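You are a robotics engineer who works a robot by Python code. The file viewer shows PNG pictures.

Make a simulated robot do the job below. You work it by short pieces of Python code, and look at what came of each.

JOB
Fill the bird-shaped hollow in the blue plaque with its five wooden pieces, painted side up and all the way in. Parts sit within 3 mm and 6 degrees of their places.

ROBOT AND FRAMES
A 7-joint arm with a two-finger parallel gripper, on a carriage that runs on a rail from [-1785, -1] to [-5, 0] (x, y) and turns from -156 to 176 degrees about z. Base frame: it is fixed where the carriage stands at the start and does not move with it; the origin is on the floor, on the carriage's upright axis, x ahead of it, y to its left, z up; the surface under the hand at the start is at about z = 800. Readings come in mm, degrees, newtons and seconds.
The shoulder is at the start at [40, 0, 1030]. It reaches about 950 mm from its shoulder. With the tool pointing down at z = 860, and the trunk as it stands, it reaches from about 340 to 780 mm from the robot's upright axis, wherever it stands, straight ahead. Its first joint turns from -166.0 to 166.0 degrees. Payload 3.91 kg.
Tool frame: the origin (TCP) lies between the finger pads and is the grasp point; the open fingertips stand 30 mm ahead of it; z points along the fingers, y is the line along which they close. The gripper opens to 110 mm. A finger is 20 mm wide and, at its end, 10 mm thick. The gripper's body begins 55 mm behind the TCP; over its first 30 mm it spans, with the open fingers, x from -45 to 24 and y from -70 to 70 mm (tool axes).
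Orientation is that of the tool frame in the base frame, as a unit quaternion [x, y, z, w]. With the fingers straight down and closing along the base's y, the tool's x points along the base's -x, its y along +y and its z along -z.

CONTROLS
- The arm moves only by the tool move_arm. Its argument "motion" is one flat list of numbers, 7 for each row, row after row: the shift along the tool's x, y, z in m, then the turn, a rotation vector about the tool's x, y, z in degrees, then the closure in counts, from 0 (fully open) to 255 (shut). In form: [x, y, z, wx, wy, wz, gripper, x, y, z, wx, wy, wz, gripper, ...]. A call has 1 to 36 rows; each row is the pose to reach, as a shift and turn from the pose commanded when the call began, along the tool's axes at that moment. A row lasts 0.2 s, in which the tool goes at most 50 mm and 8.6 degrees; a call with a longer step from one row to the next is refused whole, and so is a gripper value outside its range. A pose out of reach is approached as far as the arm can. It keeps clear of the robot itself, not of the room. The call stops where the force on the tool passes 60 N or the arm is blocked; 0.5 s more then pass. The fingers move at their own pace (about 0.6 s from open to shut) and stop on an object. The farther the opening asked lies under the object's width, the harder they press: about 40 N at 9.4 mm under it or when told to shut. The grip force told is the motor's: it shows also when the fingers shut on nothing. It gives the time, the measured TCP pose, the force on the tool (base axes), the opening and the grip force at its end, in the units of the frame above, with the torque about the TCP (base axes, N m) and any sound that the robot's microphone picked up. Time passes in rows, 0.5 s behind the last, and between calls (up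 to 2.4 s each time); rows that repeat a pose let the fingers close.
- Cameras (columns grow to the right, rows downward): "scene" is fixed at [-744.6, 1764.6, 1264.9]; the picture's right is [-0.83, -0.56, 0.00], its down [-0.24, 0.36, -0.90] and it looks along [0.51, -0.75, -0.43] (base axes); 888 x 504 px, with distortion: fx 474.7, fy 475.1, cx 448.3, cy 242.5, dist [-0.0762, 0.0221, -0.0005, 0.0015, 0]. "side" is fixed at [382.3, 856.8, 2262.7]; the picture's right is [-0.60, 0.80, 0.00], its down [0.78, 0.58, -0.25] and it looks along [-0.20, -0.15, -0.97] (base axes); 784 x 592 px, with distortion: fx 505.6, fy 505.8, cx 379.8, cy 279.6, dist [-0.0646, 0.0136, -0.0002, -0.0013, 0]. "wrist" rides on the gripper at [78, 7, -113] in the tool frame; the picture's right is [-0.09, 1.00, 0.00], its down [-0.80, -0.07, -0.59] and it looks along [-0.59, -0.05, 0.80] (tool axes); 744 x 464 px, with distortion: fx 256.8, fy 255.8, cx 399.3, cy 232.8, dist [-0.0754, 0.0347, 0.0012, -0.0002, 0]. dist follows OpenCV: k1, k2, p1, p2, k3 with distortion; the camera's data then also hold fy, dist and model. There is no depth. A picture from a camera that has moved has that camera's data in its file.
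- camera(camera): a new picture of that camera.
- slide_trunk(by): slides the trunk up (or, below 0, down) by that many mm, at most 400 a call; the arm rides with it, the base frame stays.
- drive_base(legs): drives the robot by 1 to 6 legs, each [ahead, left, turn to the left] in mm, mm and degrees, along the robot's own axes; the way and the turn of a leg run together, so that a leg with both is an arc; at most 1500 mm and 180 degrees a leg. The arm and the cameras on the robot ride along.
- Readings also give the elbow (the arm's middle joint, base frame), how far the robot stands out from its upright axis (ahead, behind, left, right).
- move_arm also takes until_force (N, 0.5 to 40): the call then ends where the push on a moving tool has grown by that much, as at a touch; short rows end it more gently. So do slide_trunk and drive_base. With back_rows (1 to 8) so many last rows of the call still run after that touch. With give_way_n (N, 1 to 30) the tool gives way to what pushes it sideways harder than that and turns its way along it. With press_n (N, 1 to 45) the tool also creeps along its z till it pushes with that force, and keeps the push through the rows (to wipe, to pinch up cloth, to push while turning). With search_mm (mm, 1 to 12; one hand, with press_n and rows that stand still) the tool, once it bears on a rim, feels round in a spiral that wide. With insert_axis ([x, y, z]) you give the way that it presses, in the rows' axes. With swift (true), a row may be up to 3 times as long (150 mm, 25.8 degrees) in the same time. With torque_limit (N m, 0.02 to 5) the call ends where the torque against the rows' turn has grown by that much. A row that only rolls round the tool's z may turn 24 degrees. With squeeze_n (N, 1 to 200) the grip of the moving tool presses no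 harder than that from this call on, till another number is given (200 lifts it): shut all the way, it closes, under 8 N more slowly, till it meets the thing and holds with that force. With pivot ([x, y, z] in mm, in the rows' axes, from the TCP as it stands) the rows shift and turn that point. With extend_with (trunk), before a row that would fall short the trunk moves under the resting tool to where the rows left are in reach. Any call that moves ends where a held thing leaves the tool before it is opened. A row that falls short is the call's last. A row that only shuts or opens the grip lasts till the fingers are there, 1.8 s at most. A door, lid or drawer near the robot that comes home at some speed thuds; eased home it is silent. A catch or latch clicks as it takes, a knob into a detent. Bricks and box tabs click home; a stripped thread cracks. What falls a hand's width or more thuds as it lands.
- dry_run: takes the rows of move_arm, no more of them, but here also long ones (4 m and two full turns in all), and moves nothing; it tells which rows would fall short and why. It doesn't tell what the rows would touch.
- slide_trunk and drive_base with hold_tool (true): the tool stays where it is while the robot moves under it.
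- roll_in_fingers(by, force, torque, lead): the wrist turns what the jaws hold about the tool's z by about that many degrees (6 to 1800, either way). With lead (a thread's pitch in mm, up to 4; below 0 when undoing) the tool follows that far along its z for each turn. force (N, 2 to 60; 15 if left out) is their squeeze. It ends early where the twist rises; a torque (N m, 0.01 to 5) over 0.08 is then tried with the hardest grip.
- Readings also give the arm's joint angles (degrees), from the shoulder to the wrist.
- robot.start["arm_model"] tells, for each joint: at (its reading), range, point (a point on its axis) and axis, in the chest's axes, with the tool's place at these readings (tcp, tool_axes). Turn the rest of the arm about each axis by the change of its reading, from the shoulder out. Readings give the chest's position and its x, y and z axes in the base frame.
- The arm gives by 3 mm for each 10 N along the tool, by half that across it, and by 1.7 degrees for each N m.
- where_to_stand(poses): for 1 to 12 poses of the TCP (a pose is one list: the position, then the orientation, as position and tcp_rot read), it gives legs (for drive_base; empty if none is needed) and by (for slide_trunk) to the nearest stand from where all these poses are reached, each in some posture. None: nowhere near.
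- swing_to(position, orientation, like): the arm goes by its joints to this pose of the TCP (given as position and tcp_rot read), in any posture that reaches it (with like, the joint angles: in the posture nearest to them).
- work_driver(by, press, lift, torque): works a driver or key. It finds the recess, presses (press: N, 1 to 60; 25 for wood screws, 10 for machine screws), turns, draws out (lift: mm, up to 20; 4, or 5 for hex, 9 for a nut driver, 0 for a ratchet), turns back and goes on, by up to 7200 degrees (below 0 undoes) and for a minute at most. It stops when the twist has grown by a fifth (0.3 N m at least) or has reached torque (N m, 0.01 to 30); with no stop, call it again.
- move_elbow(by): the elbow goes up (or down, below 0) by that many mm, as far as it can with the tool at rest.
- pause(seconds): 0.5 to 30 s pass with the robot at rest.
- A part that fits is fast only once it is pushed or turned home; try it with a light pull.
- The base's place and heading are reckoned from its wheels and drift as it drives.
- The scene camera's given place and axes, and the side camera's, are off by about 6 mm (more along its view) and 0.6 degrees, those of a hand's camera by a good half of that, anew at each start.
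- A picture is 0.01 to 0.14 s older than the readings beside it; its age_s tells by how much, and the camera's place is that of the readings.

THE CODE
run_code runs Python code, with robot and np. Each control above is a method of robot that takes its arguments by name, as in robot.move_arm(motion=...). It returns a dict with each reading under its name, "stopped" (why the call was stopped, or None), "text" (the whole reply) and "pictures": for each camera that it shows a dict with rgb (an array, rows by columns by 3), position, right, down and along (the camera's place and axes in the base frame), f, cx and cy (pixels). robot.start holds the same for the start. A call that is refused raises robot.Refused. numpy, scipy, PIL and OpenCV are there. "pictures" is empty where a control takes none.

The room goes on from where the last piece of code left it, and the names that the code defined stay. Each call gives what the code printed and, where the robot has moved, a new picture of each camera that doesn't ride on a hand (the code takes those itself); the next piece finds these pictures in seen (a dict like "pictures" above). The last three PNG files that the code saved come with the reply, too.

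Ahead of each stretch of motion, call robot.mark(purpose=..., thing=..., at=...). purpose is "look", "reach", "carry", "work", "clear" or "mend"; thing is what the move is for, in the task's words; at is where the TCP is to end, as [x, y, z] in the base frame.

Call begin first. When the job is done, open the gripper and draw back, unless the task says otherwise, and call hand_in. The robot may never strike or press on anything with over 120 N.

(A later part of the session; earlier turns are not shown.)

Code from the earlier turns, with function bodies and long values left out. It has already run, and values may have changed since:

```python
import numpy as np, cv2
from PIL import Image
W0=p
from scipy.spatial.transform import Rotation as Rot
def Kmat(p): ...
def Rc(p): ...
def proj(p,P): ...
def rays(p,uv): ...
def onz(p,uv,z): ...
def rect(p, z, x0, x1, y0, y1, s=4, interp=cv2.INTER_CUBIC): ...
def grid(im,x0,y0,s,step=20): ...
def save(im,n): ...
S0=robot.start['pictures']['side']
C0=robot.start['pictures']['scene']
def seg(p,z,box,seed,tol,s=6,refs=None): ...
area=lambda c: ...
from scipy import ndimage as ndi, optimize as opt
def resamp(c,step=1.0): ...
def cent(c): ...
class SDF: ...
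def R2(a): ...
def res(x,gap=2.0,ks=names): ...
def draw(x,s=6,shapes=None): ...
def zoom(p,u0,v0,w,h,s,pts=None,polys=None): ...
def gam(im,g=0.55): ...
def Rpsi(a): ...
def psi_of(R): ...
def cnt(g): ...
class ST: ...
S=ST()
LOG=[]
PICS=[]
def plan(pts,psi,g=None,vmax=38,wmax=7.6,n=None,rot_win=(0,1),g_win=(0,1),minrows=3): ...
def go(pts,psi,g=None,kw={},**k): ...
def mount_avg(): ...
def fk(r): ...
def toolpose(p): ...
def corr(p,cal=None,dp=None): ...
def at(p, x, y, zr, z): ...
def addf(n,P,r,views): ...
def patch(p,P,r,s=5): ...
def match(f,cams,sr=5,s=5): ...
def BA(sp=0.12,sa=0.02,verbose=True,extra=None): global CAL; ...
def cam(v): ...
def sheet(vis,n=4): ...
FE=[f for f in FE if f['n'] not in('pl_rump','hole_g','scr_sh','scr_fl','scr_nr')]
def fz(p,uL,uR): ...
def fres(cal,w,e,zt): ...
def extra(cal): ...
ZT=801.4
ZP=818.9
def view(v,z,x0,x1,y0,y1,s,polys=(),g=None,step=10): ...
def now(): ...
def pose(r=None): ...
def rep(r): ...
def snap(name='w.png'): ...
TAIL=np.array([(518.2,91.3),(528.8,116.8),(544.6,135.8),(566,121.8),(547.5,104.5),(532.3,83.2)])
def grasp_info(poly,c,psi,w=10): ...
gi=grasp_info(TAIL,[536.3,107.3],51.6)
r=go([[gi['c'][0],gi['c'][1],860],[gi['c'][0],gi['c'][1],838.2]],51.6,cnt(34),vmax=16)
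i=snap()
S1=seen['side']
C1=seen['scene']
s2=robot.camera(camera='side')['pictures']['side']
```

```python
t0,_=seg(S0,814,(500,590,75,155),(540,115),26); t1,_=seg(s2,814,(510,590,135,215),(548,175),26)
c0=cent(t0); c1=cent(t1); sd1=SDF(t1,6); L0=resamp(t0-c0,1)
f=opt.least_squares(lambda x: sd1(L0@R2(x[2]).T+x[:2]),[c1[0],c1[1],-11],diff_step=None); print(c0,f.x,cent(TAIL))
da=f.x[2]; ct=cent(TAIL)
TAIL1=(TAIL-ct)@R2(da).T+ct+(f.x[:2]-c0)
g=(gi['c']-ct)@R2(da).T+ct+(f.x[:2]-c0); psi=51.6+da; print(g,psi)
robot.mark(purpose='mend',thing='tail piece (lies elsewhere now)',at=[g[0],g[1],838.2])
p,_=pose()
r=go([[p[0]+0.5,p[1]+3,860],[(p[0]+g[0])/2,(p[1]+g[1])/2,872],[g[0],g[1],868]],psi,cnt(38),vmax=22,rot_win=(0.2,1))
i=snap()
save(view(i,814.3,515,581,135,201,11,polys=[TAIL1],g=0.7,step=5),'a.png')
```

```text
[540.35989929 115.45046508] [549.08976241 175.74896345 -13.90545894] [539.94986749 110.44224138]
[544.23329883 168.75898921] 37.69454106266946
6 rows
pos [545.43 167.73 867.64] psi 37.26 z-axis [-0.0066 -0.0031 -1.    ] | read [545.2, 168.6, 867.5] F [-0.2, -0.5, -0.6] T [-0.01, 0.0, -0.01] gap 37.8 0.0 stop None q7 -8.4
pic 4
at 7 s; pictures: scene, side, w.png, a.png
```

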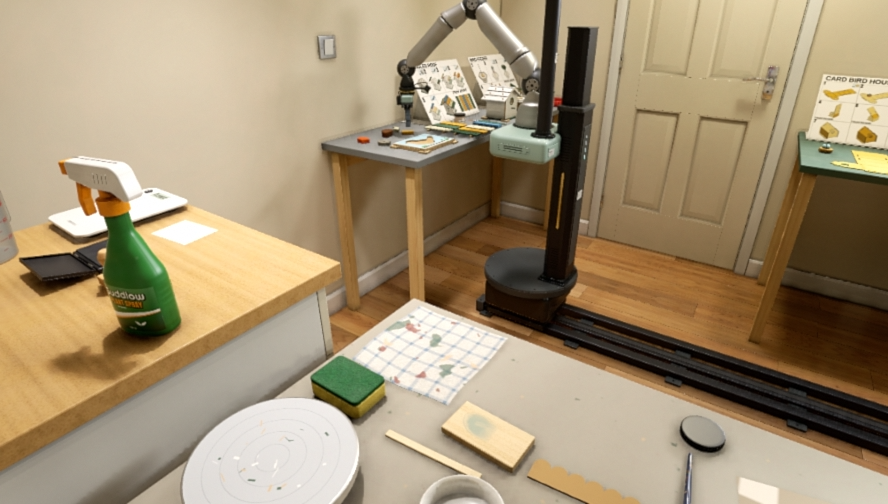

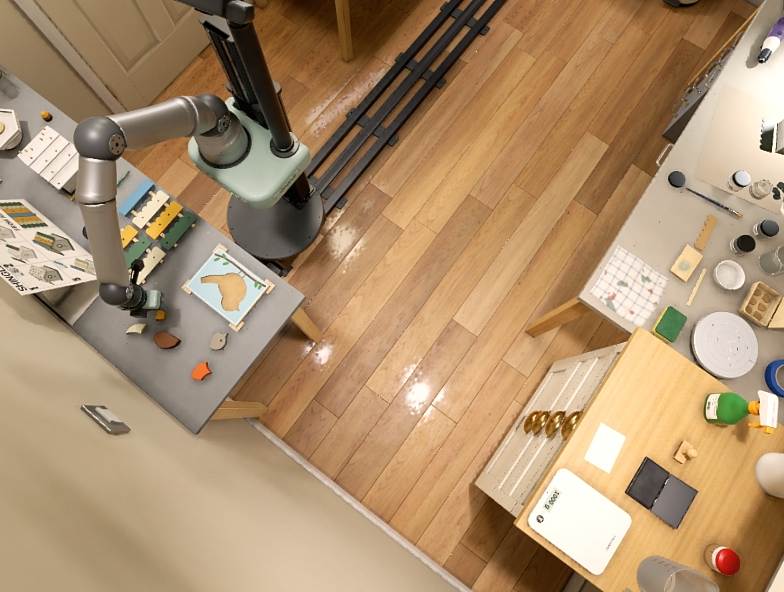

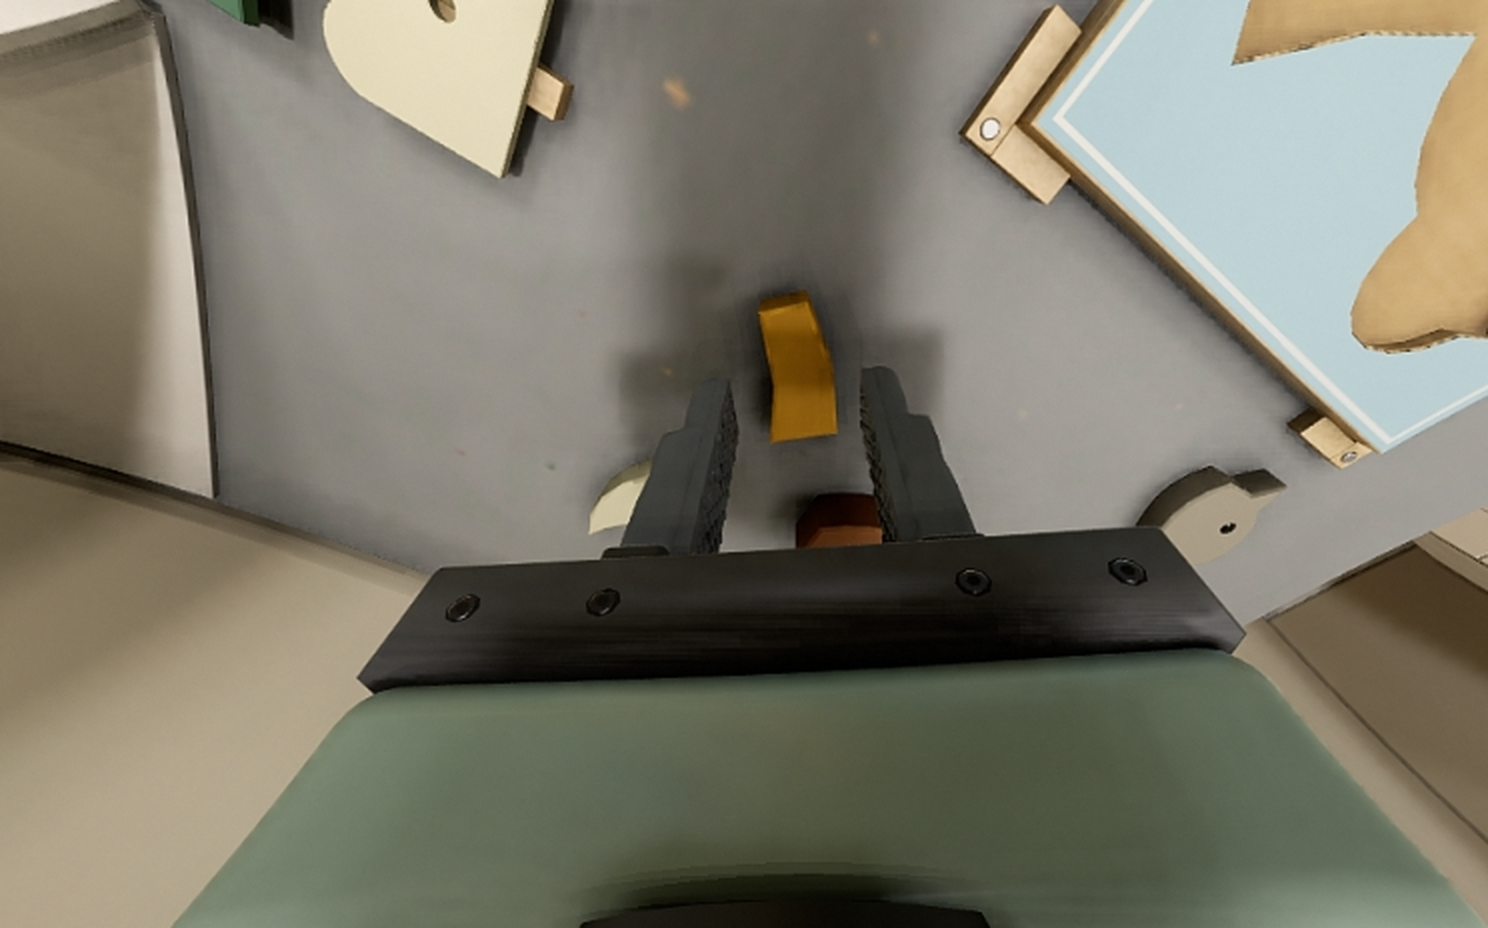

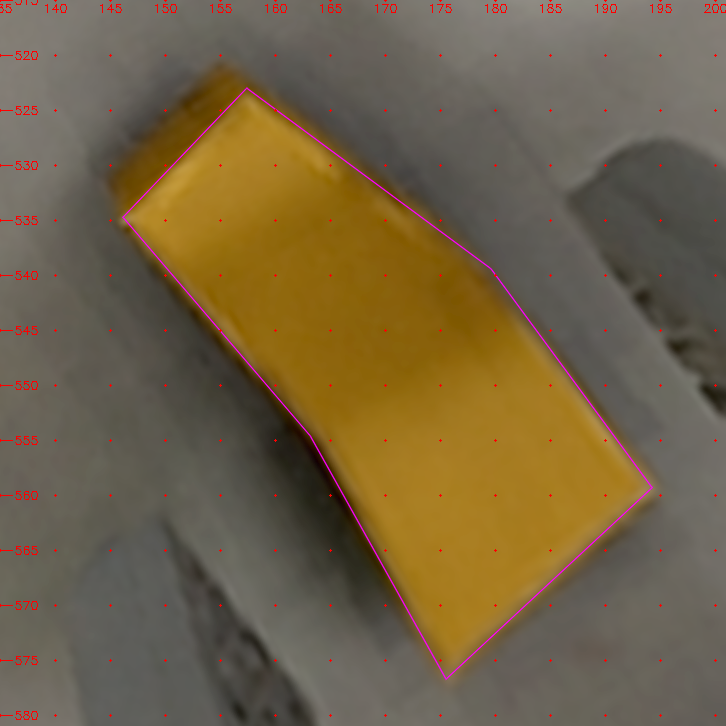

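```python
S.cmd=None; HIST=[]
def send(rows,**kw):
    p0,R0=pose()
    if S.cmd is None: S.cmd=(p0.copy(),R0.copy())
    r=robot.move_arm(motion=rows,**kw); S.r=r; S.g=rows[-1]; LOG.append(r)
    last=np.array(rows[-7:]); cp,cR=S.cmd
    S.cmd=(cp+cR@last[:3]*1000,cR@Rot.from_rotvec(last[3:6],degrees=True).as_matrix())
    print(len(rows)//7,'rows'); rep(r); p,R=pose()
    e=np.r_[p-S.cmd[0],Rot.from_matrix(R@S.cmd[1].T).as_rotvec(degrees=True)]; print('   actual-cmd',e.round(2))
    HIST.append((p,R,S.cmd,r['joint angles'],r['stopped']))
    if r['stopped']: S.cmd=None
    return r
def go(pts,psi,g=None,kw={},**k):
    rows,Q,g1=plan(pts,psi,g,**k); return send(rows,**kw)
def grip(g,n=1,**kw):
    return send([0.,0.,0.,0.,0.,0.,float(int(round(g)))]*n,**kw)
def colour_at(i,P):
    uv=proj(cam(i),P); return PICS[i]['rgb'][int(uv[1])-2:int(uv[1])+3,int(uv[0])-2:int(uv[0])+3].reshape(-1,3).mean(0)
robot.mark(purpose='reach',thing='tail piece',at=[g[0],g[1],838.2])
r=go([[g[0],g[1],838.2]],psi,cnt(34),vmax=12)
i=snap(None); col=colour_at(i,[g[0],g[1],814.3]); print(col)
save(view(i,814.3,515,581,135,201,11,polys=[TAIL1],g=0.7,step=5),'a.png')
if col[0]>1.8*col[2]:
    r=grip(255,squeeze_n=20)
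    j=snap(); save(view(j,814.3,515,581,135,201,11,polys=[TAIL1],g=0.7,step=5),'b.png')
```

```text
4 rows
pos [544.97 169.15 837.67] psi 37.69 z-axis [ 0.0054  0.0051 -1.    ] | read [543.4, 168.7, 837.6] F [0.1, 0.0, 0.6] T [-0.01, -0.03, -0.03] gap 34.1 0.0 stop None q7 -8.0
   actual-cmd [ 0.74  0.39 -0.53  0.29 -0.31 -0.01]
pic 5
[89.12 53.2   2.52]
1 rows
pos [544.98 169.16 837.89] psi 37.70 z-axis [ 0.0055  0.0052 -1.    ] | read [543.3, 168.7, 837.8] F [-0.8, -0.2, -0.2] T [0.02, 0.0, -0.03] gap 21.7 19.0 stop None q7 -8.0
   actual-cmd [ 0.75  0.4  -0.31  0.3  -0.31  0.  ]
pic 6
at 9 s; pictures: scene, side, a.png, w.png, b.png
```

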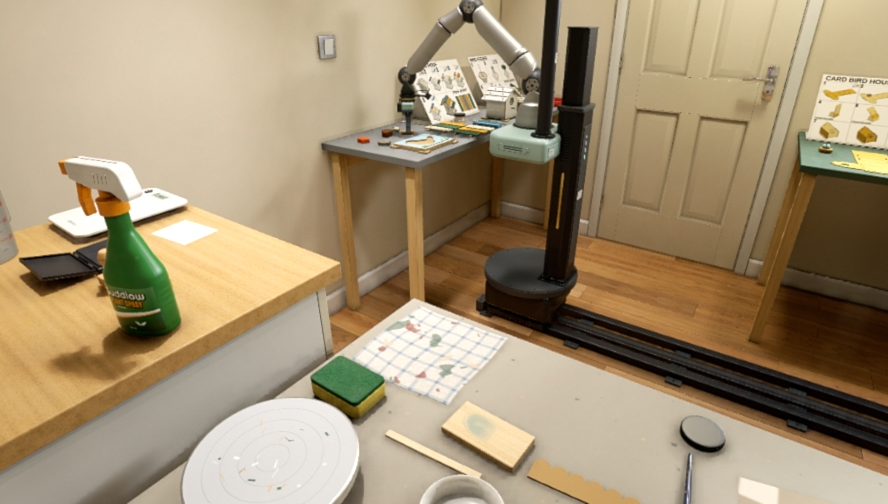

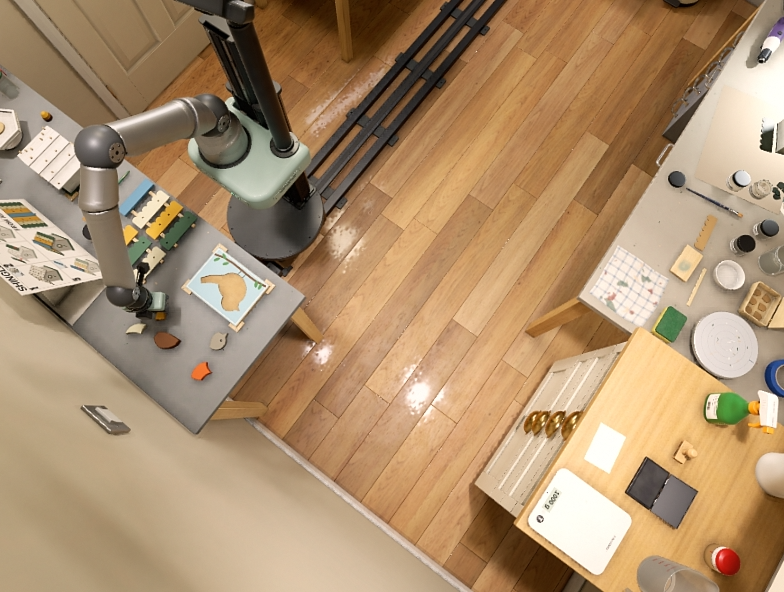

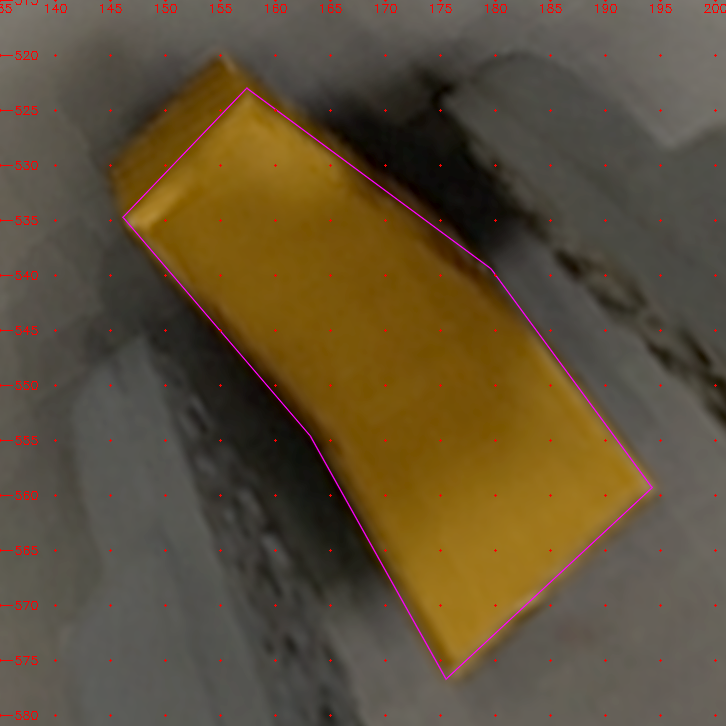

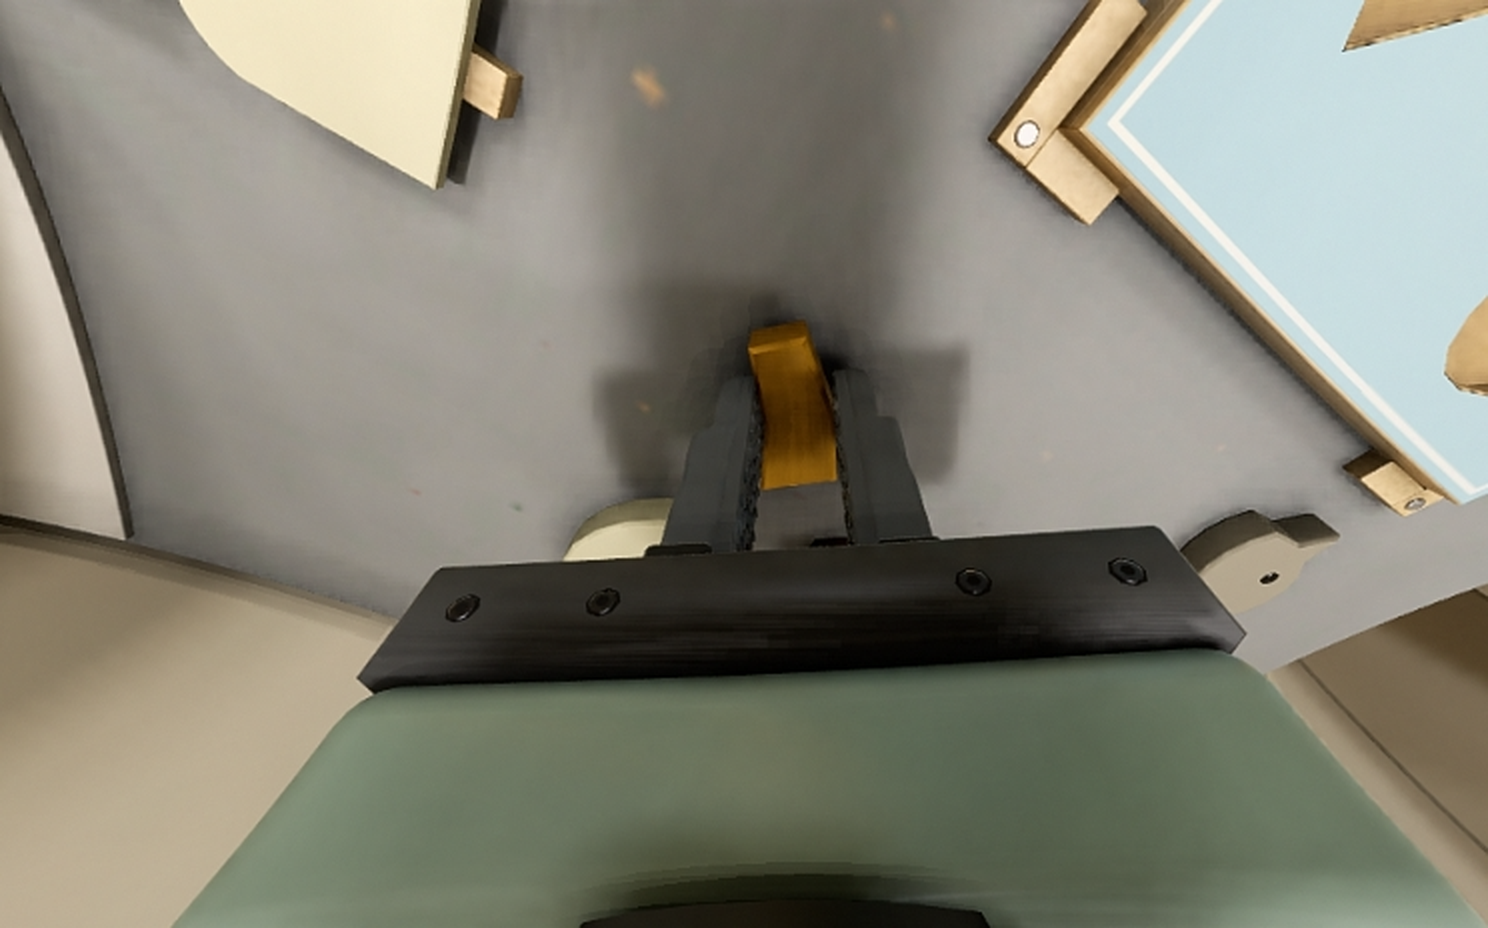

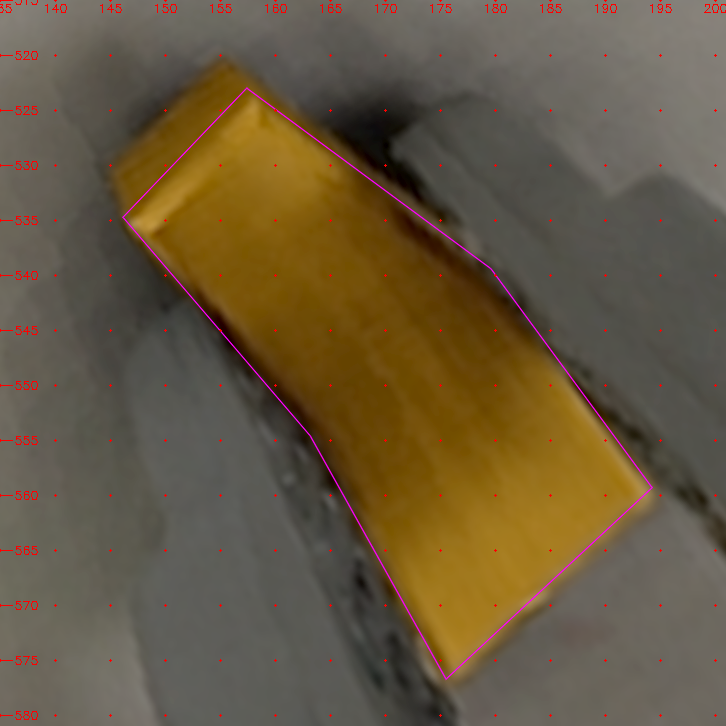

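```python
FE=[f for f in FE if not f['n'].startswith('tail_') and f['n']!='eye']
def gmask(p):
    m=np.zeros((464,744),np.uint8)
    cv2.fillPoly(m,[np.array([(176,338),(219,281),(580,259),(627,315),(744,455),(744,464),(80,464),(172,350)],np.int32)],1)
    c=corr(p); t,R=c['tool']; g=p['gap']/2
    for sy in(-1,1):
        for (z0,z1,th) in((31,0,12),(5,-50,19)):
            F=np.array([[sx*11,sy*(g+y),z] for sx in(-1,1) for y in(-0.5,th) for z in(z0,z1)])
            cv2.fillConvexPoly(m,cv2.convexHull(np.round(proj(c,F@R.T+t)).astype(np.int32)),1)
    return m
def visible(v,P,r,extra=None):
    c=cam(v)
    if 'gm' not in PICS[v]: PICS[v]['gm']=gmask(PICS[v])
    Q=P+np.array([[a,b,0] for a in(-r,0,r) for b in(-r,0,r)])
    cc=(Q-c['position'])@Rc(c).T
    if (cc[:,2]<20).any() or (np.abs(cc[:,:2]/cc[:,2:])>1.9).any(): return False
    uv=proj(c,Q)
    if (uv<1).any() or (uv[:,0]>742).any() or (uv[:,1]>462).any(): return False
    return not PICS[v]['gm'][uv[:,1].astype(int),uv[:,0].astype(int)].any()
addf('t_8',onz(cam(3),[[533,140.5]],ZT)[0],3,[3])
addf('t_9',onz(cam(6),[[523,227.5]],ZT)[0],4,[6])
addf('scr_fl',onz(cam(4),[[495,64.3]],809.4)[0],4.5,[4])
addf('sh_c',onz(cam(2),[[353,136.5]],816)[0],4,[2])
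FE=[f for f in FE if f['n']!='sh_c']
def update(views,its=2,**k):
    for f in FE:
        for v in views:
            if v not in f['v'] and v not in f.get('no',[]) and visible(v,f['P'],f['r']+1): f['v'].append(v)
    for it in range(its):
        cams={v:cam(v) for v in range(len(PICS))}
        vis=[match(f,cams,sr=3) for f in FE]
        for f in FE:
            for v in list(f['obs']):
                if v!=f['v'][0] and f['sc'][v]<0.85: del f['obs'][v]
        BA(verbose=it==its-1,extra=extra,**k)
    return vis
vis=update([0,1,2,3,4,5],sp=0.6,sa=0.15)
for v in range(6):
    t,R=toolpose(PICS[v]); print(v,'read-cam',(PICS[v]['tcp'][0]-t).round(2),Rot.from_matrix(PICS[v]['tcp'][1]@R.T).as_rotvec(degrees=True).round(2))
```

```text
CAL [-0.28 -0.62  3.44 -0.23  0.01 -0.47] sd [0.33 0.35 0.4  0.09 0.11 0.13] cost 15.5 n 118
CAL [-0.3  -0.63  3.42 -0.24  0.02 -0.48] sd [0.33 0.35 0.4  0.09 0.11 0.13] cost 15.1 n 118
pl_c_far_l [444.4 185.1 818.5] {0: [-0.0, -0.1], 1: [-0.1, 0.1], 2: [-0.1, 0.0], 3: [-0.0, -0.1], 4: [0.1, 0.0], 5: [0.0, 0.0]} {1: 0.92, 2: 0.92, 3: 0.9, 4: 0.87, 5: 0.85}
pl_c_far_r [444.3 375.  818.5] {0: [0.0, 0.0], 1: [-0.0, 0.0], 2: [0.1, 0.0], 3: [0.1, -0.0], 4: [-0.1, 0.0]} {1: 0.98, 2: 0.93, 3: 0.92, 4: 0.94}
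pl_leaf4 [317.4 346.1 818.5] {0: [0.0, -0.1], 1: [-0.0, 0.0]} {1: 0.99}
pl_leaf5 [315.3 360.2 818.5] {0: [0.0, -0.1], 1: [-0.0, 0.0]} {1: 0.99}
pl_leg1 [315.1 284.8 818.5] {0: [0.0, 0.1], 1: [0.0, -0.1]} {1: 0.93}
pl_leg2 [314.9 302.8 818.5] {0: [-0.0, 0.0], 1: [0.0, 0.0]} {1: 0.99}
pl_tail1 [399.8 200.4 818.5] {0: [-0.2, 0.0], 1: [-0.0, -0.1], 2: [0.1, 0.1], 3: [-0.0, 0.1]} {1: 0.94, 2: 0.93, 3: 0.9}
pl_tail2 [412.9 213.4 818.5] {0: [0.0, 0.1], 1: [-0.1, -0.1], 2: [0.1, 0.1], 3: [0.0, -0.0]} {1: 0.94, 2: 0.94, 3: 0.92}
pl_notch [383.6 255.9 818.6] {0: [0.1, -0.2], 1: [0.1, 0.0], 2: [-0.2, -0.1]} {1: 0.93, 2: 0.87}
pl_neck [405.8 291.9 818.5] {0: [0.1, 0.3], 1: [0.1, 0.2], 2: [0.1, -0.2], 3: [-0.0, -0.0], 4: [0.0, -0.1]} {1: 0.96, 2: 0.94, 3: 0.93, 4: 0.94}
t_1 [495.3  95.3 800.9] {1: [-0.2, 0.0], 0: [-0.0, -0.1], 3: [-0.1, 0.0], 4: [0.3, -0.0], 5: [-0.0, -0.0]} {0: 0.97, 2: 0.84, 3: 0.92, 4: 0.87, 5: 0.86}
t_2 [577.2 129.7 800.9] {1: [-0.0, 0.0], 2: [0.0, -0.0]} {2: 0.96, 4: 0.71, 5: 0.81}
t_3 [645.3 105.3 800.9] {1: [0.1, -0.1], 0: [0.1, -0.0], 4: [-0.0, 0.1], 5: [-0.1, -0.0]} {0: 0.96, 2: 0.47, 4: 0.97, 5: 0.98}
t_4 [423.8 114.2 800.9] {0: [-0.0, 0.0], 2: [0.0, -0.0], 3: [-0.0, 0.0]} {1: 0.65, 2: 0.93, 3: 0.93}
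t_5 [436.3 407.4 800.9] {0: [0.0, -0.0], 1: [-0.0, -0.0]} {1: 0.98, 2: 0.79, 3: -1, 4: -1}
t_6 [660.2  69.6 800.9] {2: [-0.1, 0.0], 1: [0.1, -0.0], 3: [-0.0, -0.1], 4: [0.0, -0.0], 5: [0.0, 0.1]} {1: 0.95, 3: 0.97, 4: 0.96, 5: 0.96}
t_7 [581.6 192.3 800.9] {2: [0.0, -0.1], 0: [0.0, 0.1]} {1: 0.28, 0: 0.94, 4: 0.25, 5: -1}
t_8 [455.3 135.  800.9] {3: [0.2, 0.0], 0: [0.0, -0.0], 1: [0.2, 0.1], 2: [0.0, 0.1], 4: [-0.4, -0.1]} {0: 0.9, 1: 0.87, 2: 0.98, 4: 0.91}
t_9 [517.9 258.2 800.9] {6: [0.0, -0.0], 0: [-0.1, -0.0], 4: [-0.0, 0.1], 5: [0.0, -0.0]} {0: 0.9, 1: 0.33, 4: 0.95, 5: 0.96}
scr_fl [454.7 174.7 809. ] {4: [0.1, -0.1], 2: [-0.0, 0.0], 3: [0.0, 0.0], 5: [-0.0, 0.0]} {0: -1, 1: 0.83, 2: 0.93, 3: 0.95, 5: 0.96}
{0: [0.32, 0.36, 0.33, 0.13, -0.07, 0.03], 1: [0.55, 0.18, -0.39, 0.04, -0.01, 0.07], 2: [0.01, 0.35, 0.03, -0.07, -0.06, 0.0], 3: [0.38, -0.27, -0.32, -0.02, 0.01, -0.06], 4: [-0.26, -0.22, 0.02, -0.0, -0.03, 0.0], 5: [-0.56, -0.46, 0.4, -0.06, 0.03, 0.02], 6: [-0.44, 0.04, -0.07, -0.0, 0.01, 0.04]}
0 read-cam [-0.09 -0.48  0.17] [ 0.22  0.05 -0.06]
1 read-cam [-0.13 -0.22 -1.43] [-0.    0.03  0.07]
2 read-cam [-0.02 -0.03  0.73] [-0.01 -0.08  0.1 ]
3 read-cam [-0.86 -0.58 -0.38] [ 0.09 -0.08 -0.25]
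4 read-cam [-0.23  0.87 -0.14] [ 0.07 -0.05 -0.06]
5 read-cam [-1.57 -0.45 -0.07] [-0.11  0.13 -0.13]
at 9 s; pictures: none, as the robot has not moved
```

```python
BA(sp=0.12,sa=0.02,verbose=False,extra=extra)
BA(sp=0.35,sa=0.06,verbose=False,extra=extra)
ZP=np.mean([f['P'][2] for f in FE if f['n'].startswith('pl_')]); ZT=np.mean([f['P'][2] for f in FE if f['n'].startswith('t_')]); ZF=ZP-6; print(ZP,ZT)
def sample(c,P):
    uv=proj(c,P).astype(np.float32); sh=uv.shape[:-1]
    im=c['rgb'].astype(np.float32)
    return cv2.remap(im,uv[...,0].reshape(sh[0],-1),uv[...,1].reshape(sh[0],-1),cv2.INTER_LINEAR).reshape(sh+(3,))
def trace_blue(v):
    s=8; im=rect(cam(v),ZP,300,450,180,380,s).astype(float)
    b=im[...,2]-0.75*im[...,0]-0.0*im[...,1]; 
    return im,b
im0,b0=trace_blue(0); im1,b1=trace_blue(1)
def hol_from(im):
    s=8; lab=cv2.cvtColor(im.astype(np.uint8),cv2.COLOR_RGB2LAB).astype(float)
    B=im[...,2]; m=((B<135)).astype(np.uint8); m=cv2.morphologyEx(m,cv2.MORPH_CLOSE,np.ones((3,3),np.uint8))
    m[:24*s]=0
    n,l=cv2.connectedComponents(m); m=(l==l[70*s,110*s]).astype(np.uint8)
    cc=max(cv2.findContours(m,cv2.RETR_EXTERNAL,cv2.CHAIN_APPROX_NONE)[0],key=len)[:,0]
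    return np.c_[300+cc[:,1]/s,180+cc[:,0]/s]
H0=hol_from(im0); H1=hol_from(im1); print(area(H0),area(H1))
save(view(1,ZP,315,440,190,370,8,polys=[H0]),'a.png')
save(np.hstack([view(3,ZP,355,420,195,260,11,polys=[H0],step=5),view(2,ZP,355,420,195,260,11,polys=[H0],step=5)]),'b.png')
save(zoom(PICS[4],600,0,144,40,10),'c.png')
```

```text
CAL [ 0.13 -0.92  3.06 -0.24 -0.02 -0.67] sd [0.27 0.2  0.4  0.05 0.05 0.07] cost 51.0 n 118
CAL [-0.24 -0.8   3.36 -0.25  0.02 -0.58] sd [0.28 0.26 0.38 0.07 0.07 0.11] cost 22.4 n 118
818.7243603747268 801.0428900122895
8719.953125 8577.3828125
at 9 s; pictures: a.png, b.png, c.png
```

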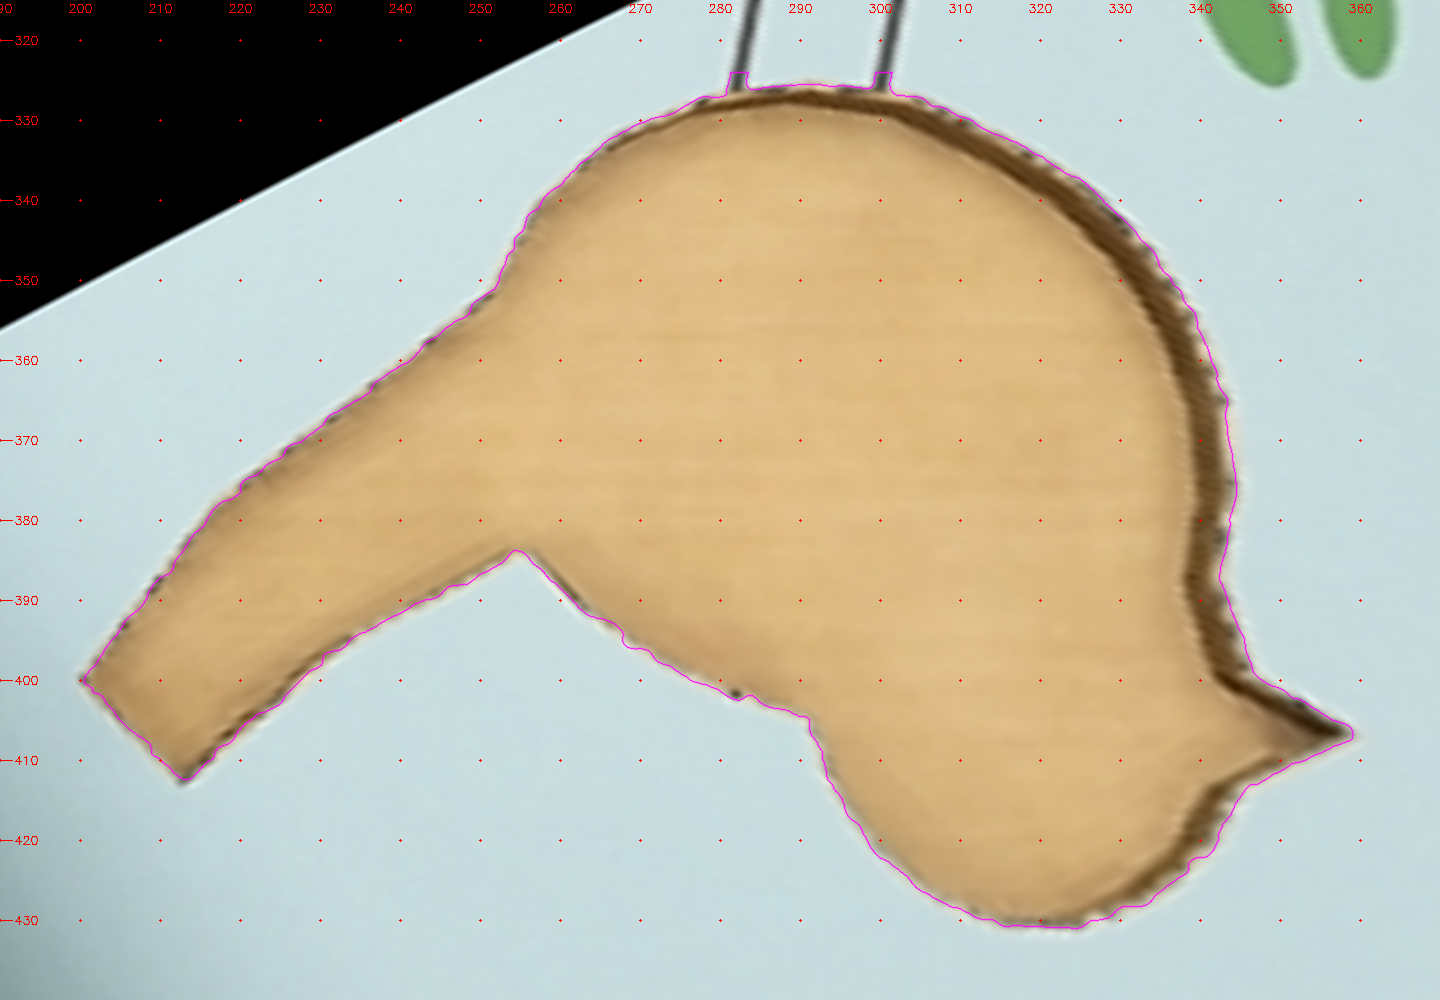

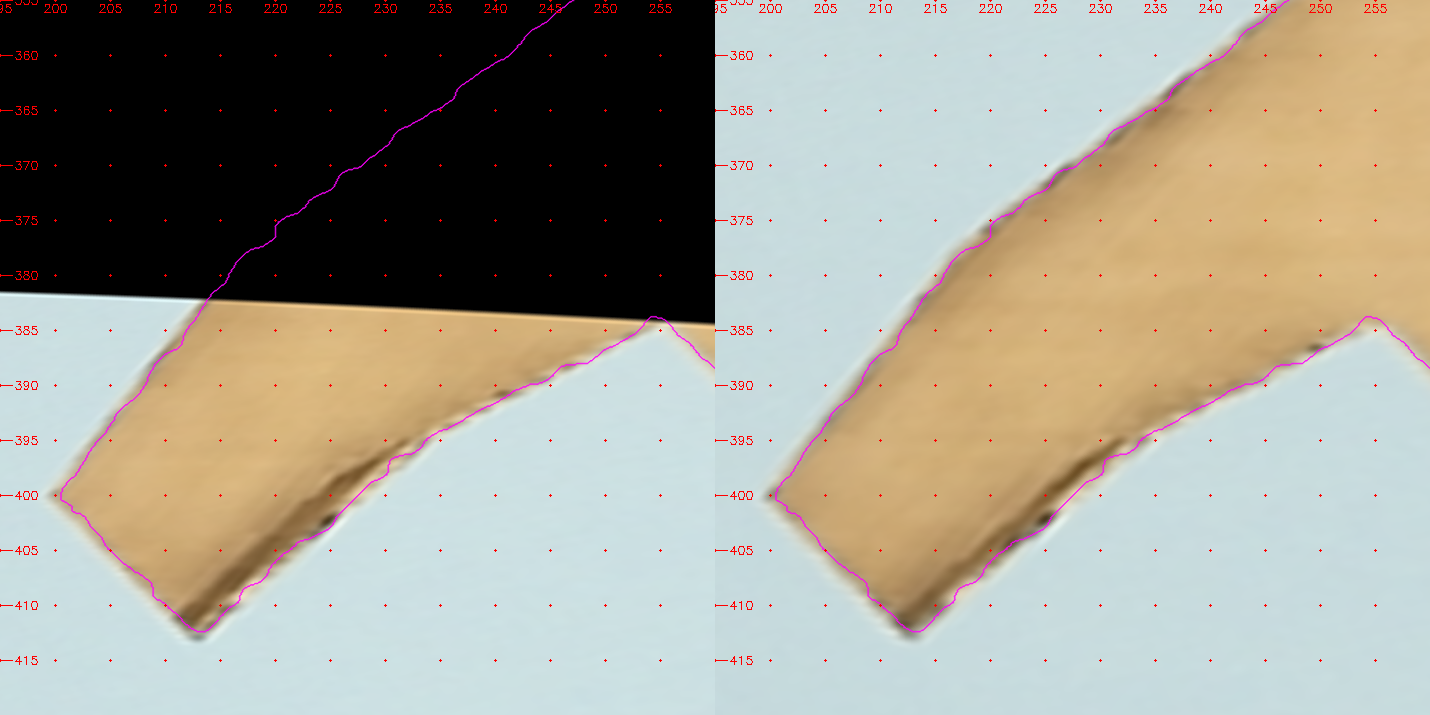

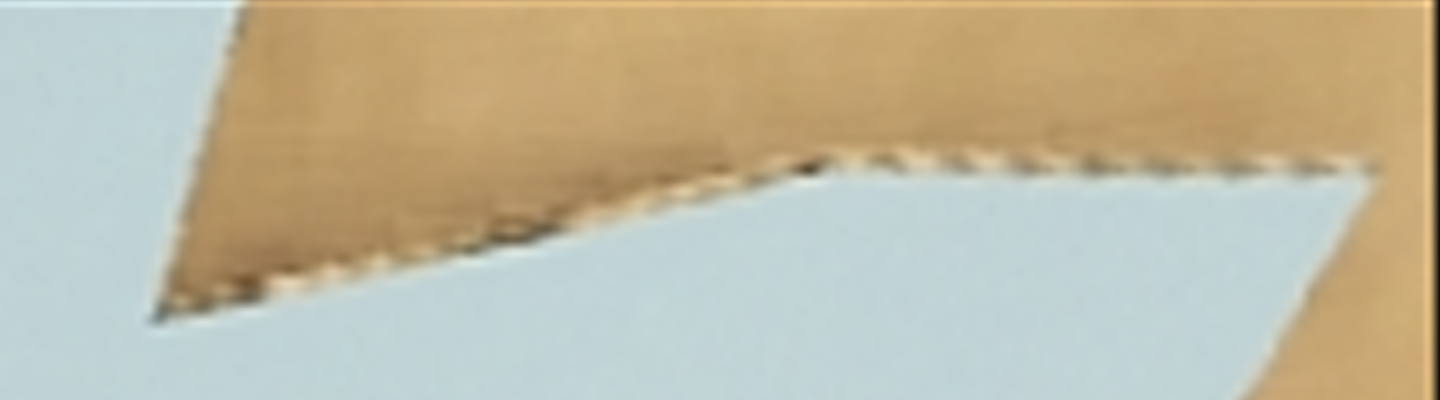

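```python
def smooth(c,sig=1.0,step=0.25):
    c=resamp(c,step); return ndi.gaussian_filter1d(c,sig/step,axis=0,mode='wrap')
SH=SDF(H0,8)
TL=resamp(TAIL-cent(TAIL),0.5)
def tf(P,x): return P@R2(x[2]).T+x[:2]
x=np.array([387,225,75.])
use=SH(tf(TL,x))>-3.0
f=opt.least_squares(lambda x: SH(tf(TL[use],x[:3]))+x[3],np.r_[x,1],loss='soft_l1',f_scale=0.3); print(f.x,np.std(f.fun))
XT={'tail':f.x[:3]}; SHAPE={'tail':TAIL-cent(TAIL)}; HT={'tail':13.0}
# tail in hand (from picture 6): TAIL1 shifted a little
xin=np.r_[cent(TAIL1)+[0.3,0.5],da]
tp,tR=cam(6)['tool']
def hand_rel(x,ztop,tool):
    t,R=tool; Rp=Rot.from_euler('z',x[2],degrees=True).as_matrix()
    return R.T@(np.r_[x[:2],ztop]-t),R.T@Rp
def tool_for(rel,x,ztop):
    Rp=Rot.from_euler('z',x[2],degrees=True).as_matrix(); R=Rp@rel[1].T
    return np.r_[x[:2],ztop]-R@rel[0],R
REL=hand_rel(xin,ZT+13,(tp,tR)); print(REL[0])
tt,tRR=tool_for(REL,XT['tail'],ZF+13); print(tt,psi_of(tRR))
robot.mark(purpose='carry',thing='tail piece',at=tt.tolist())
p,_=pose()
r=go([[p[0]-3,p[1]+1,866],[(p[0]+tt[0])/2,(p[1]+tt[1])/2,888],[tt[0]+4,tt[1]-1,878],[tt[0],tt[1],tt[2]+13]],psi_of(tRR),vmax=30,rot_win=(0.1,0.92))
i=snap()
```

```text
[386.95661583 227.14022071  75.4047639    0.83466637] 0.4896760645864763
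[-4.57213009 -1.14570891 23.84309974]
[388.91659344 222.67001061 849.53373116] 127.02014843070671
17 rows
pos [388.12 222.54 862.64] psi 126.98 z-axis [-3.0e-04 -5.6e-03 -1.0e+00] | read [387.2, 221.8, 861.3] F [-0.1, 0.1, 0.0] T [-0.01, 0.02, 0.0] gap 21.7 18.9 stop None q7 -65.7
   actual-cmd [-0.19  0.15 -0.79 -0.02 -0.3  -0.04]
pic 7
at 13 s; pictures: scene, side, w.png
```

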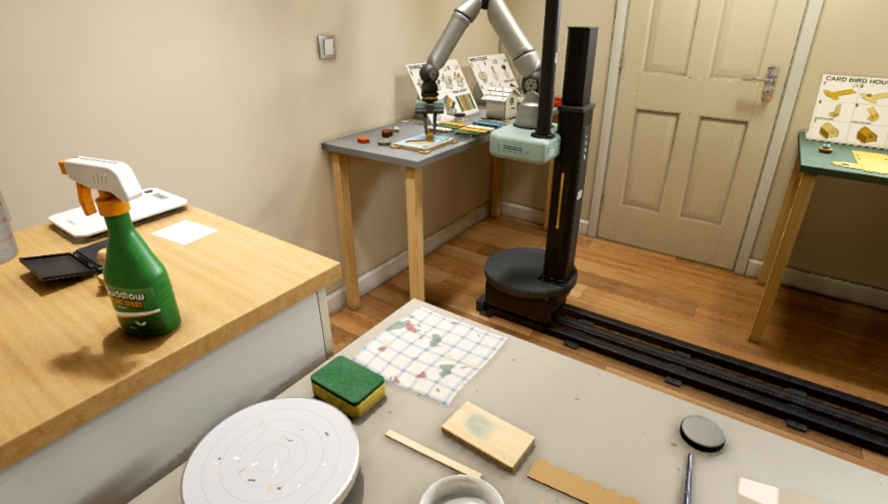

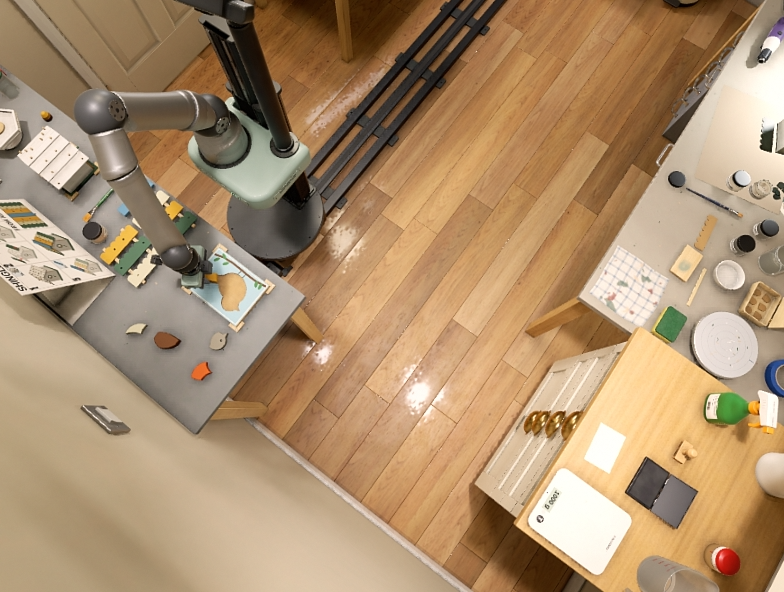

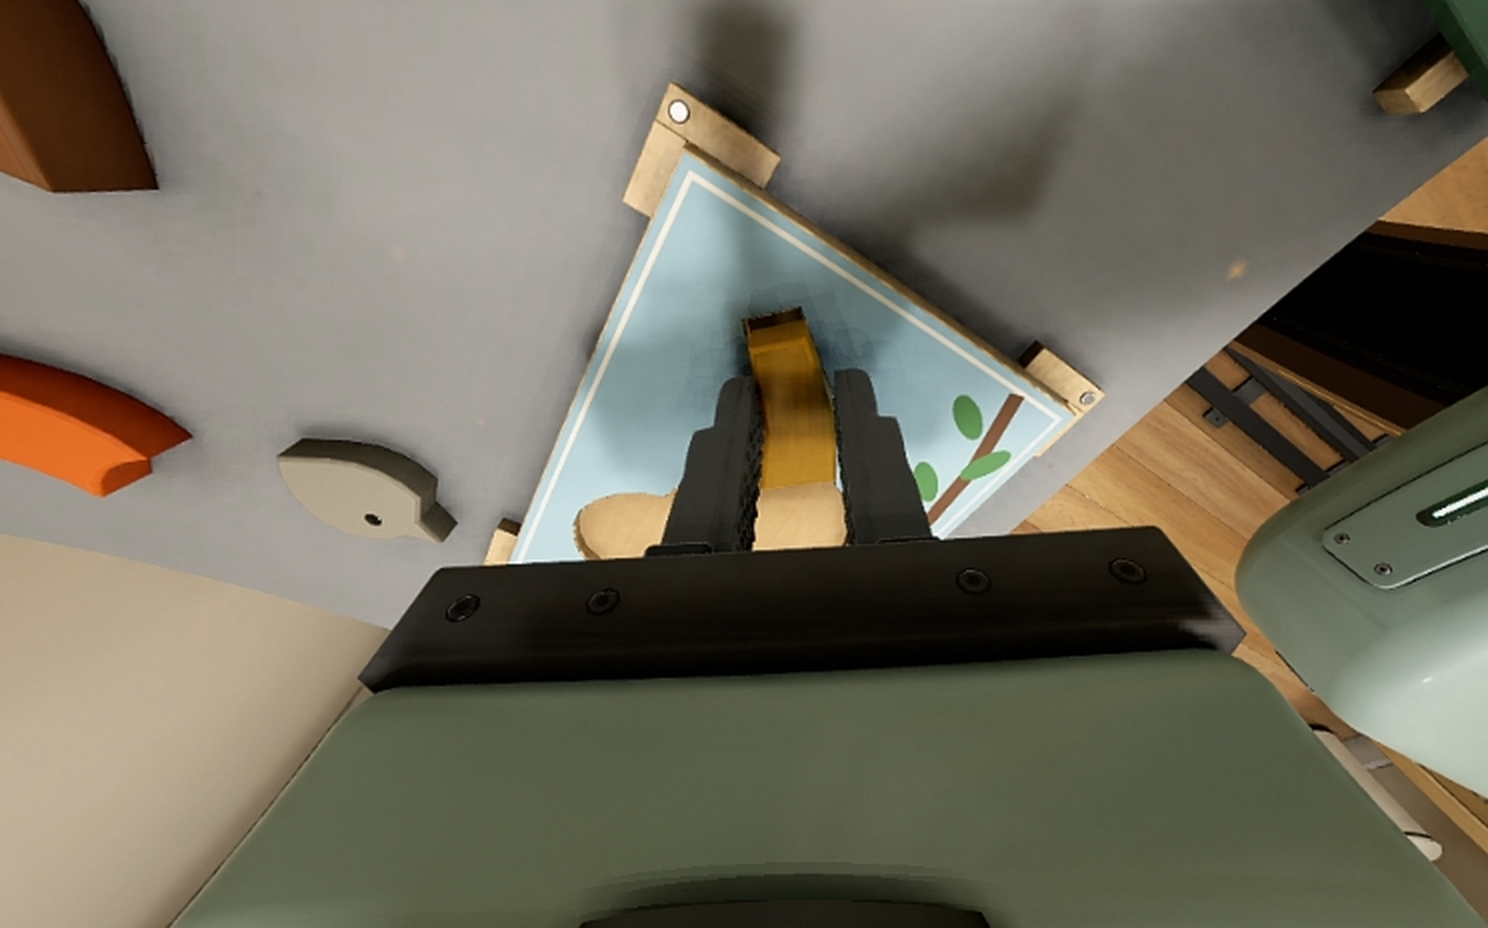

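```python
def fromW0(n,x,y,r,zr=812,z=None):
    uv=proj(W0,[x,y,zr]); P=onz(cam(0),uv,ZP if z is None else z)[0]; addf(n,P,r,[0])
fromW0('pl_leaf1',328,197,10); fromW0('pl_leaf2',307.5,210,10); fromW0('pl_leaf3',322,228,10); fromW0('pl_br_l',319.5,183,5); fromW0('pl_c_near_l',299.5,180,2.5); fromW0('pl_c_near_r',301.5,375,2.5)
fromW0('t_10',279,119,5,814,ZT)
vis=update([0,1,2,3,4,5,7],sp=0.35,sa=0.06)
def piece_pose(rel,tool):
    t,R=tool; return t+R@rel[0],R@rel[1]
def prism(k,pp):
    t,R=pp; top=np.c_[SHAPE[k],np.zeros(len(SHAPE[k]))]; return top@R.T+t,(top-[0,0,HT[k]])@R.T+t
c=cam(7); top,bot=prism('tail',piece_pose(REL,c['tool']))
H3=np.c_[H0,np.full(len(H0),ZP)]
save(np.hstack([gam(zoom(c,360,145,70,110,10),0.7),gam(zoom(c,360,145,70,110,10,polys=[proj(c,top),proj(c,bot),proj(c,H3)]),0.7)]),'a.png')
save(view(7,ZP,290,455,170,385,6,polys=[H0]),'b.png')
```

```text
CAL [-0.25 -0.75  3.57 -0.28 -0.03 -0.5 ] sd [0.26 0.23 0.34 0.06 0.07 0.09] cost 25.3 n 136
CAL [-0.25 -0.76  3.57 -0.28 -0.03 -0.51] sd [0.26 0.23 0.34 0.06 0.07 0.09] cost 26.1 n 136
pl_c_far_l [444.5 185.1 818.7] {0: [-0.1, -0.0], 1: [-0.2, 0.1], 2: [0.0, -0.0], 3: [-0.0, -0.1], 4: [0.0, 0.0], 5: [0.1, 0.0]} {1: 0.92, 2: 0.92, 3: 0.9, 4: 0.87, 5: 0.85, 7: 0.83}
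pl_c_far_r [444.2 375.  818.8] {0: [0.1, 0.0], 1: [0.1, -0.0], 2: [0.0, -0.1], 3: [0.0, -0.1], 4: [-0.1, 0.0]} {1: 0.98, 2: 0.93, 3: 0.92, 4: 0.94}
pl_leaf4 [317.4 346.  818.7] {0: [0.0, -0.1], 1: [-0.1, 0.0]} {1: 0.99}
pl_leaf5 [315.4 360.1 818.7] {0: [0.0, -0.1], 1: [-0.1, 0.0]} {1: 0.99}
pl_leg1 [315.2 284.8 818.7] {0: [0.0, 0.1], 1: [0.0, -0.0]} {1: 0.93}
pl_leg2 [315.  302.7 818.7] {0: [-0.0, 0.0], 1: [0.0, 0.0]} {1: 0.99}
pl_tail1 [399.9 200.3 818.7] {0: [-0.3, 0.1], 1: [-0.1, -0.1], 2: [0.1, 0.1], 3: [0.0, 0.1], 7: [-0.0, 0.0]} {1: 0.94, 2: 0.93, 3: 0.9, 7: 0.94}
pl_tail2 [412.9 213.4 818.7] {0: [-0.0, 0.1], 1: [-0.1, -0.1], 2: [0.1, 0.1], 3: [0.0, -0.0]} {1: 0.94, 2: 0.94, 3: 0.92, 7: 0.82}
pl_notch [383.6 255.9 818.8] {0: [0.0, -0.2], 1: [0.1, 0.0], 2: [-0.2, -0.1]} {1: 0.93, 2: 0.87}
pl_neck [405.9 291.9 818.7] {0: [0.1, 0.3], 1: [0.1, 0.2], 2: [-0.1, -0.1], 3: [-0.1, 0.0], 4: [0.1, -0.2]} {1: 0.96, 2: 0.94, 3: 0.93, 4: 0.94}
t_1 [495.3  95.5 801. ] {1: [-0.2, 0.1], 0: [0.0, -0.1], 2: [-0.2, 0.1], 3: [-0.1, 0.1], 4: [0.4, -0.0], 5: [-0.1, -0.1]} {0: 0.97, 2: 0.85, 3: 0.92, 4: 0.87, 5: 0.86}
t_2 [577.1 129.7 801. ] {1: [-0.0, 0.0], 2: [0.0, 0.0]} {2: 0.96, 4: 0.71, 5: 0.81}
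t_3 [645.2 105.5 801. ] {1: [0.2, -0.1], 0: [0.1, -0.1], 4: [-0.1, 0.1], 5: [-0.1, -0.0]} {0: 0.96, 2: 0.47, 4: 0.98, 5: 0.98}
t_4 [424.  114.2 801. ] {0: [-0.0, 0.1], 2: [0.1, -0.0], 3: [-0.0, -0.0]} {1: 0.65, 2: 0.93, 3: 0.93}
t_5 [436.3 407.4 801. ] {0: [0.1, -0.0], 1: [-0.1, -0.1]} {1: 0.98, 2: 0.8, 3: -1, 4: -1}
t_6 [660.1  69.8 801. ] {2: [-0.1, 0.1], 1: [0.2, -0.1], 3: [-0.1, -0.1], 4: [-0.0, -0.1], 5: [0.0, 0.1]} {1: 0.95, 3: 0.97, 4: 0.97, 5: 0.96}
t_7 [581.6 192.4 801. ] {2: [0.0, -0.1], 0: [0.0, 0.1]} {1: 0.28, 0: 0.94, 4: 0.25, 5: -1}
t_8 [455.4 135.1 801. ] {3: [0.2, -0.0], 0: [0.0, 0.0], 1: [0.2, 0.2], 2: [0.1, 0.1], 4: [-0.4, -0.0]} {0: 0.9, 1: 0.87, 2: 0.98, 4: 0.91}
t_9 [518.  258.4 801. ] {6: [0.1, -0.0], 0: [0.0, 0.0], 4: [-0.1, 0.3], 5: [0.0, 0.0], 7: [0.1, -0.1]} {0: 0.9, 1: 0.33, 4: 0.95, 5: 0.96, 7: 0.93}
scr_fl [454.8 174.7 809.2] {4: [0.0, -0.0], 2: [0.0, -0.0], 3: [-0.0, 0.0], 5: [-0.0, -0.0]} {0: -1, 1: 0.83, 2: 0.93, 3: 0.94, 5: 0.96, 7: 0.77}
pl_leaf1 [329.6 201.8 818.7] {0: [-0.1, 0.1], 7: [-0.0, 0.1]} {7: 0.94}
pl_leaf2 [309.5 214.4 818.7] {0: [-0.0, -0.0], 7: [-0.0, -0.0]} {7: 0.99}
pl_br_l [321.4 188.4 818.7] {0: [0.0, 0.0], 7: [0.0, 0.0]} {7: 0.99}
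pl_c_near_l [302.  185.4 818.7] {0: [0.0, -0.0], 7: [-0.0, -0.0]} {7: 0.97}
pl_c_near_r [302.2 374.5 818.7] {0: [0.0, 0.0], 1: [-0.0, -0.0]} {1: 1.0}
t_10 [280.7 115.7 801. ] {0: [0.0, -0.0], 7: [0.0, -0.0]} {7: 0.9}
{0: [0.33, 0.4, 0.27, 0.06, -0.03, 0.02], 1: [0.51, 0.1, -0.3, 0.01, -0.01, 0.05], 2: [0.15, 0.33, -0.02, -0.05, -0.03, 0.0], 3: [0.42, -0.13, -0.29, -0.03, -0.0, -0.06], 4: [-0.23, -0.22, 0.11, -0.0, -0.0, 0.01], 5: [-0.55, -0.44, 0.5, -0.02, 0.01, -0.0], 6: [-0.35, 0.13, 0.04, 0.0, 0.01, 0.01], 7: [-0.28, -0.16, -0.23, -0.02, 0.03, -0.02]}
at 13 s; pictures: a.png, b.png
```

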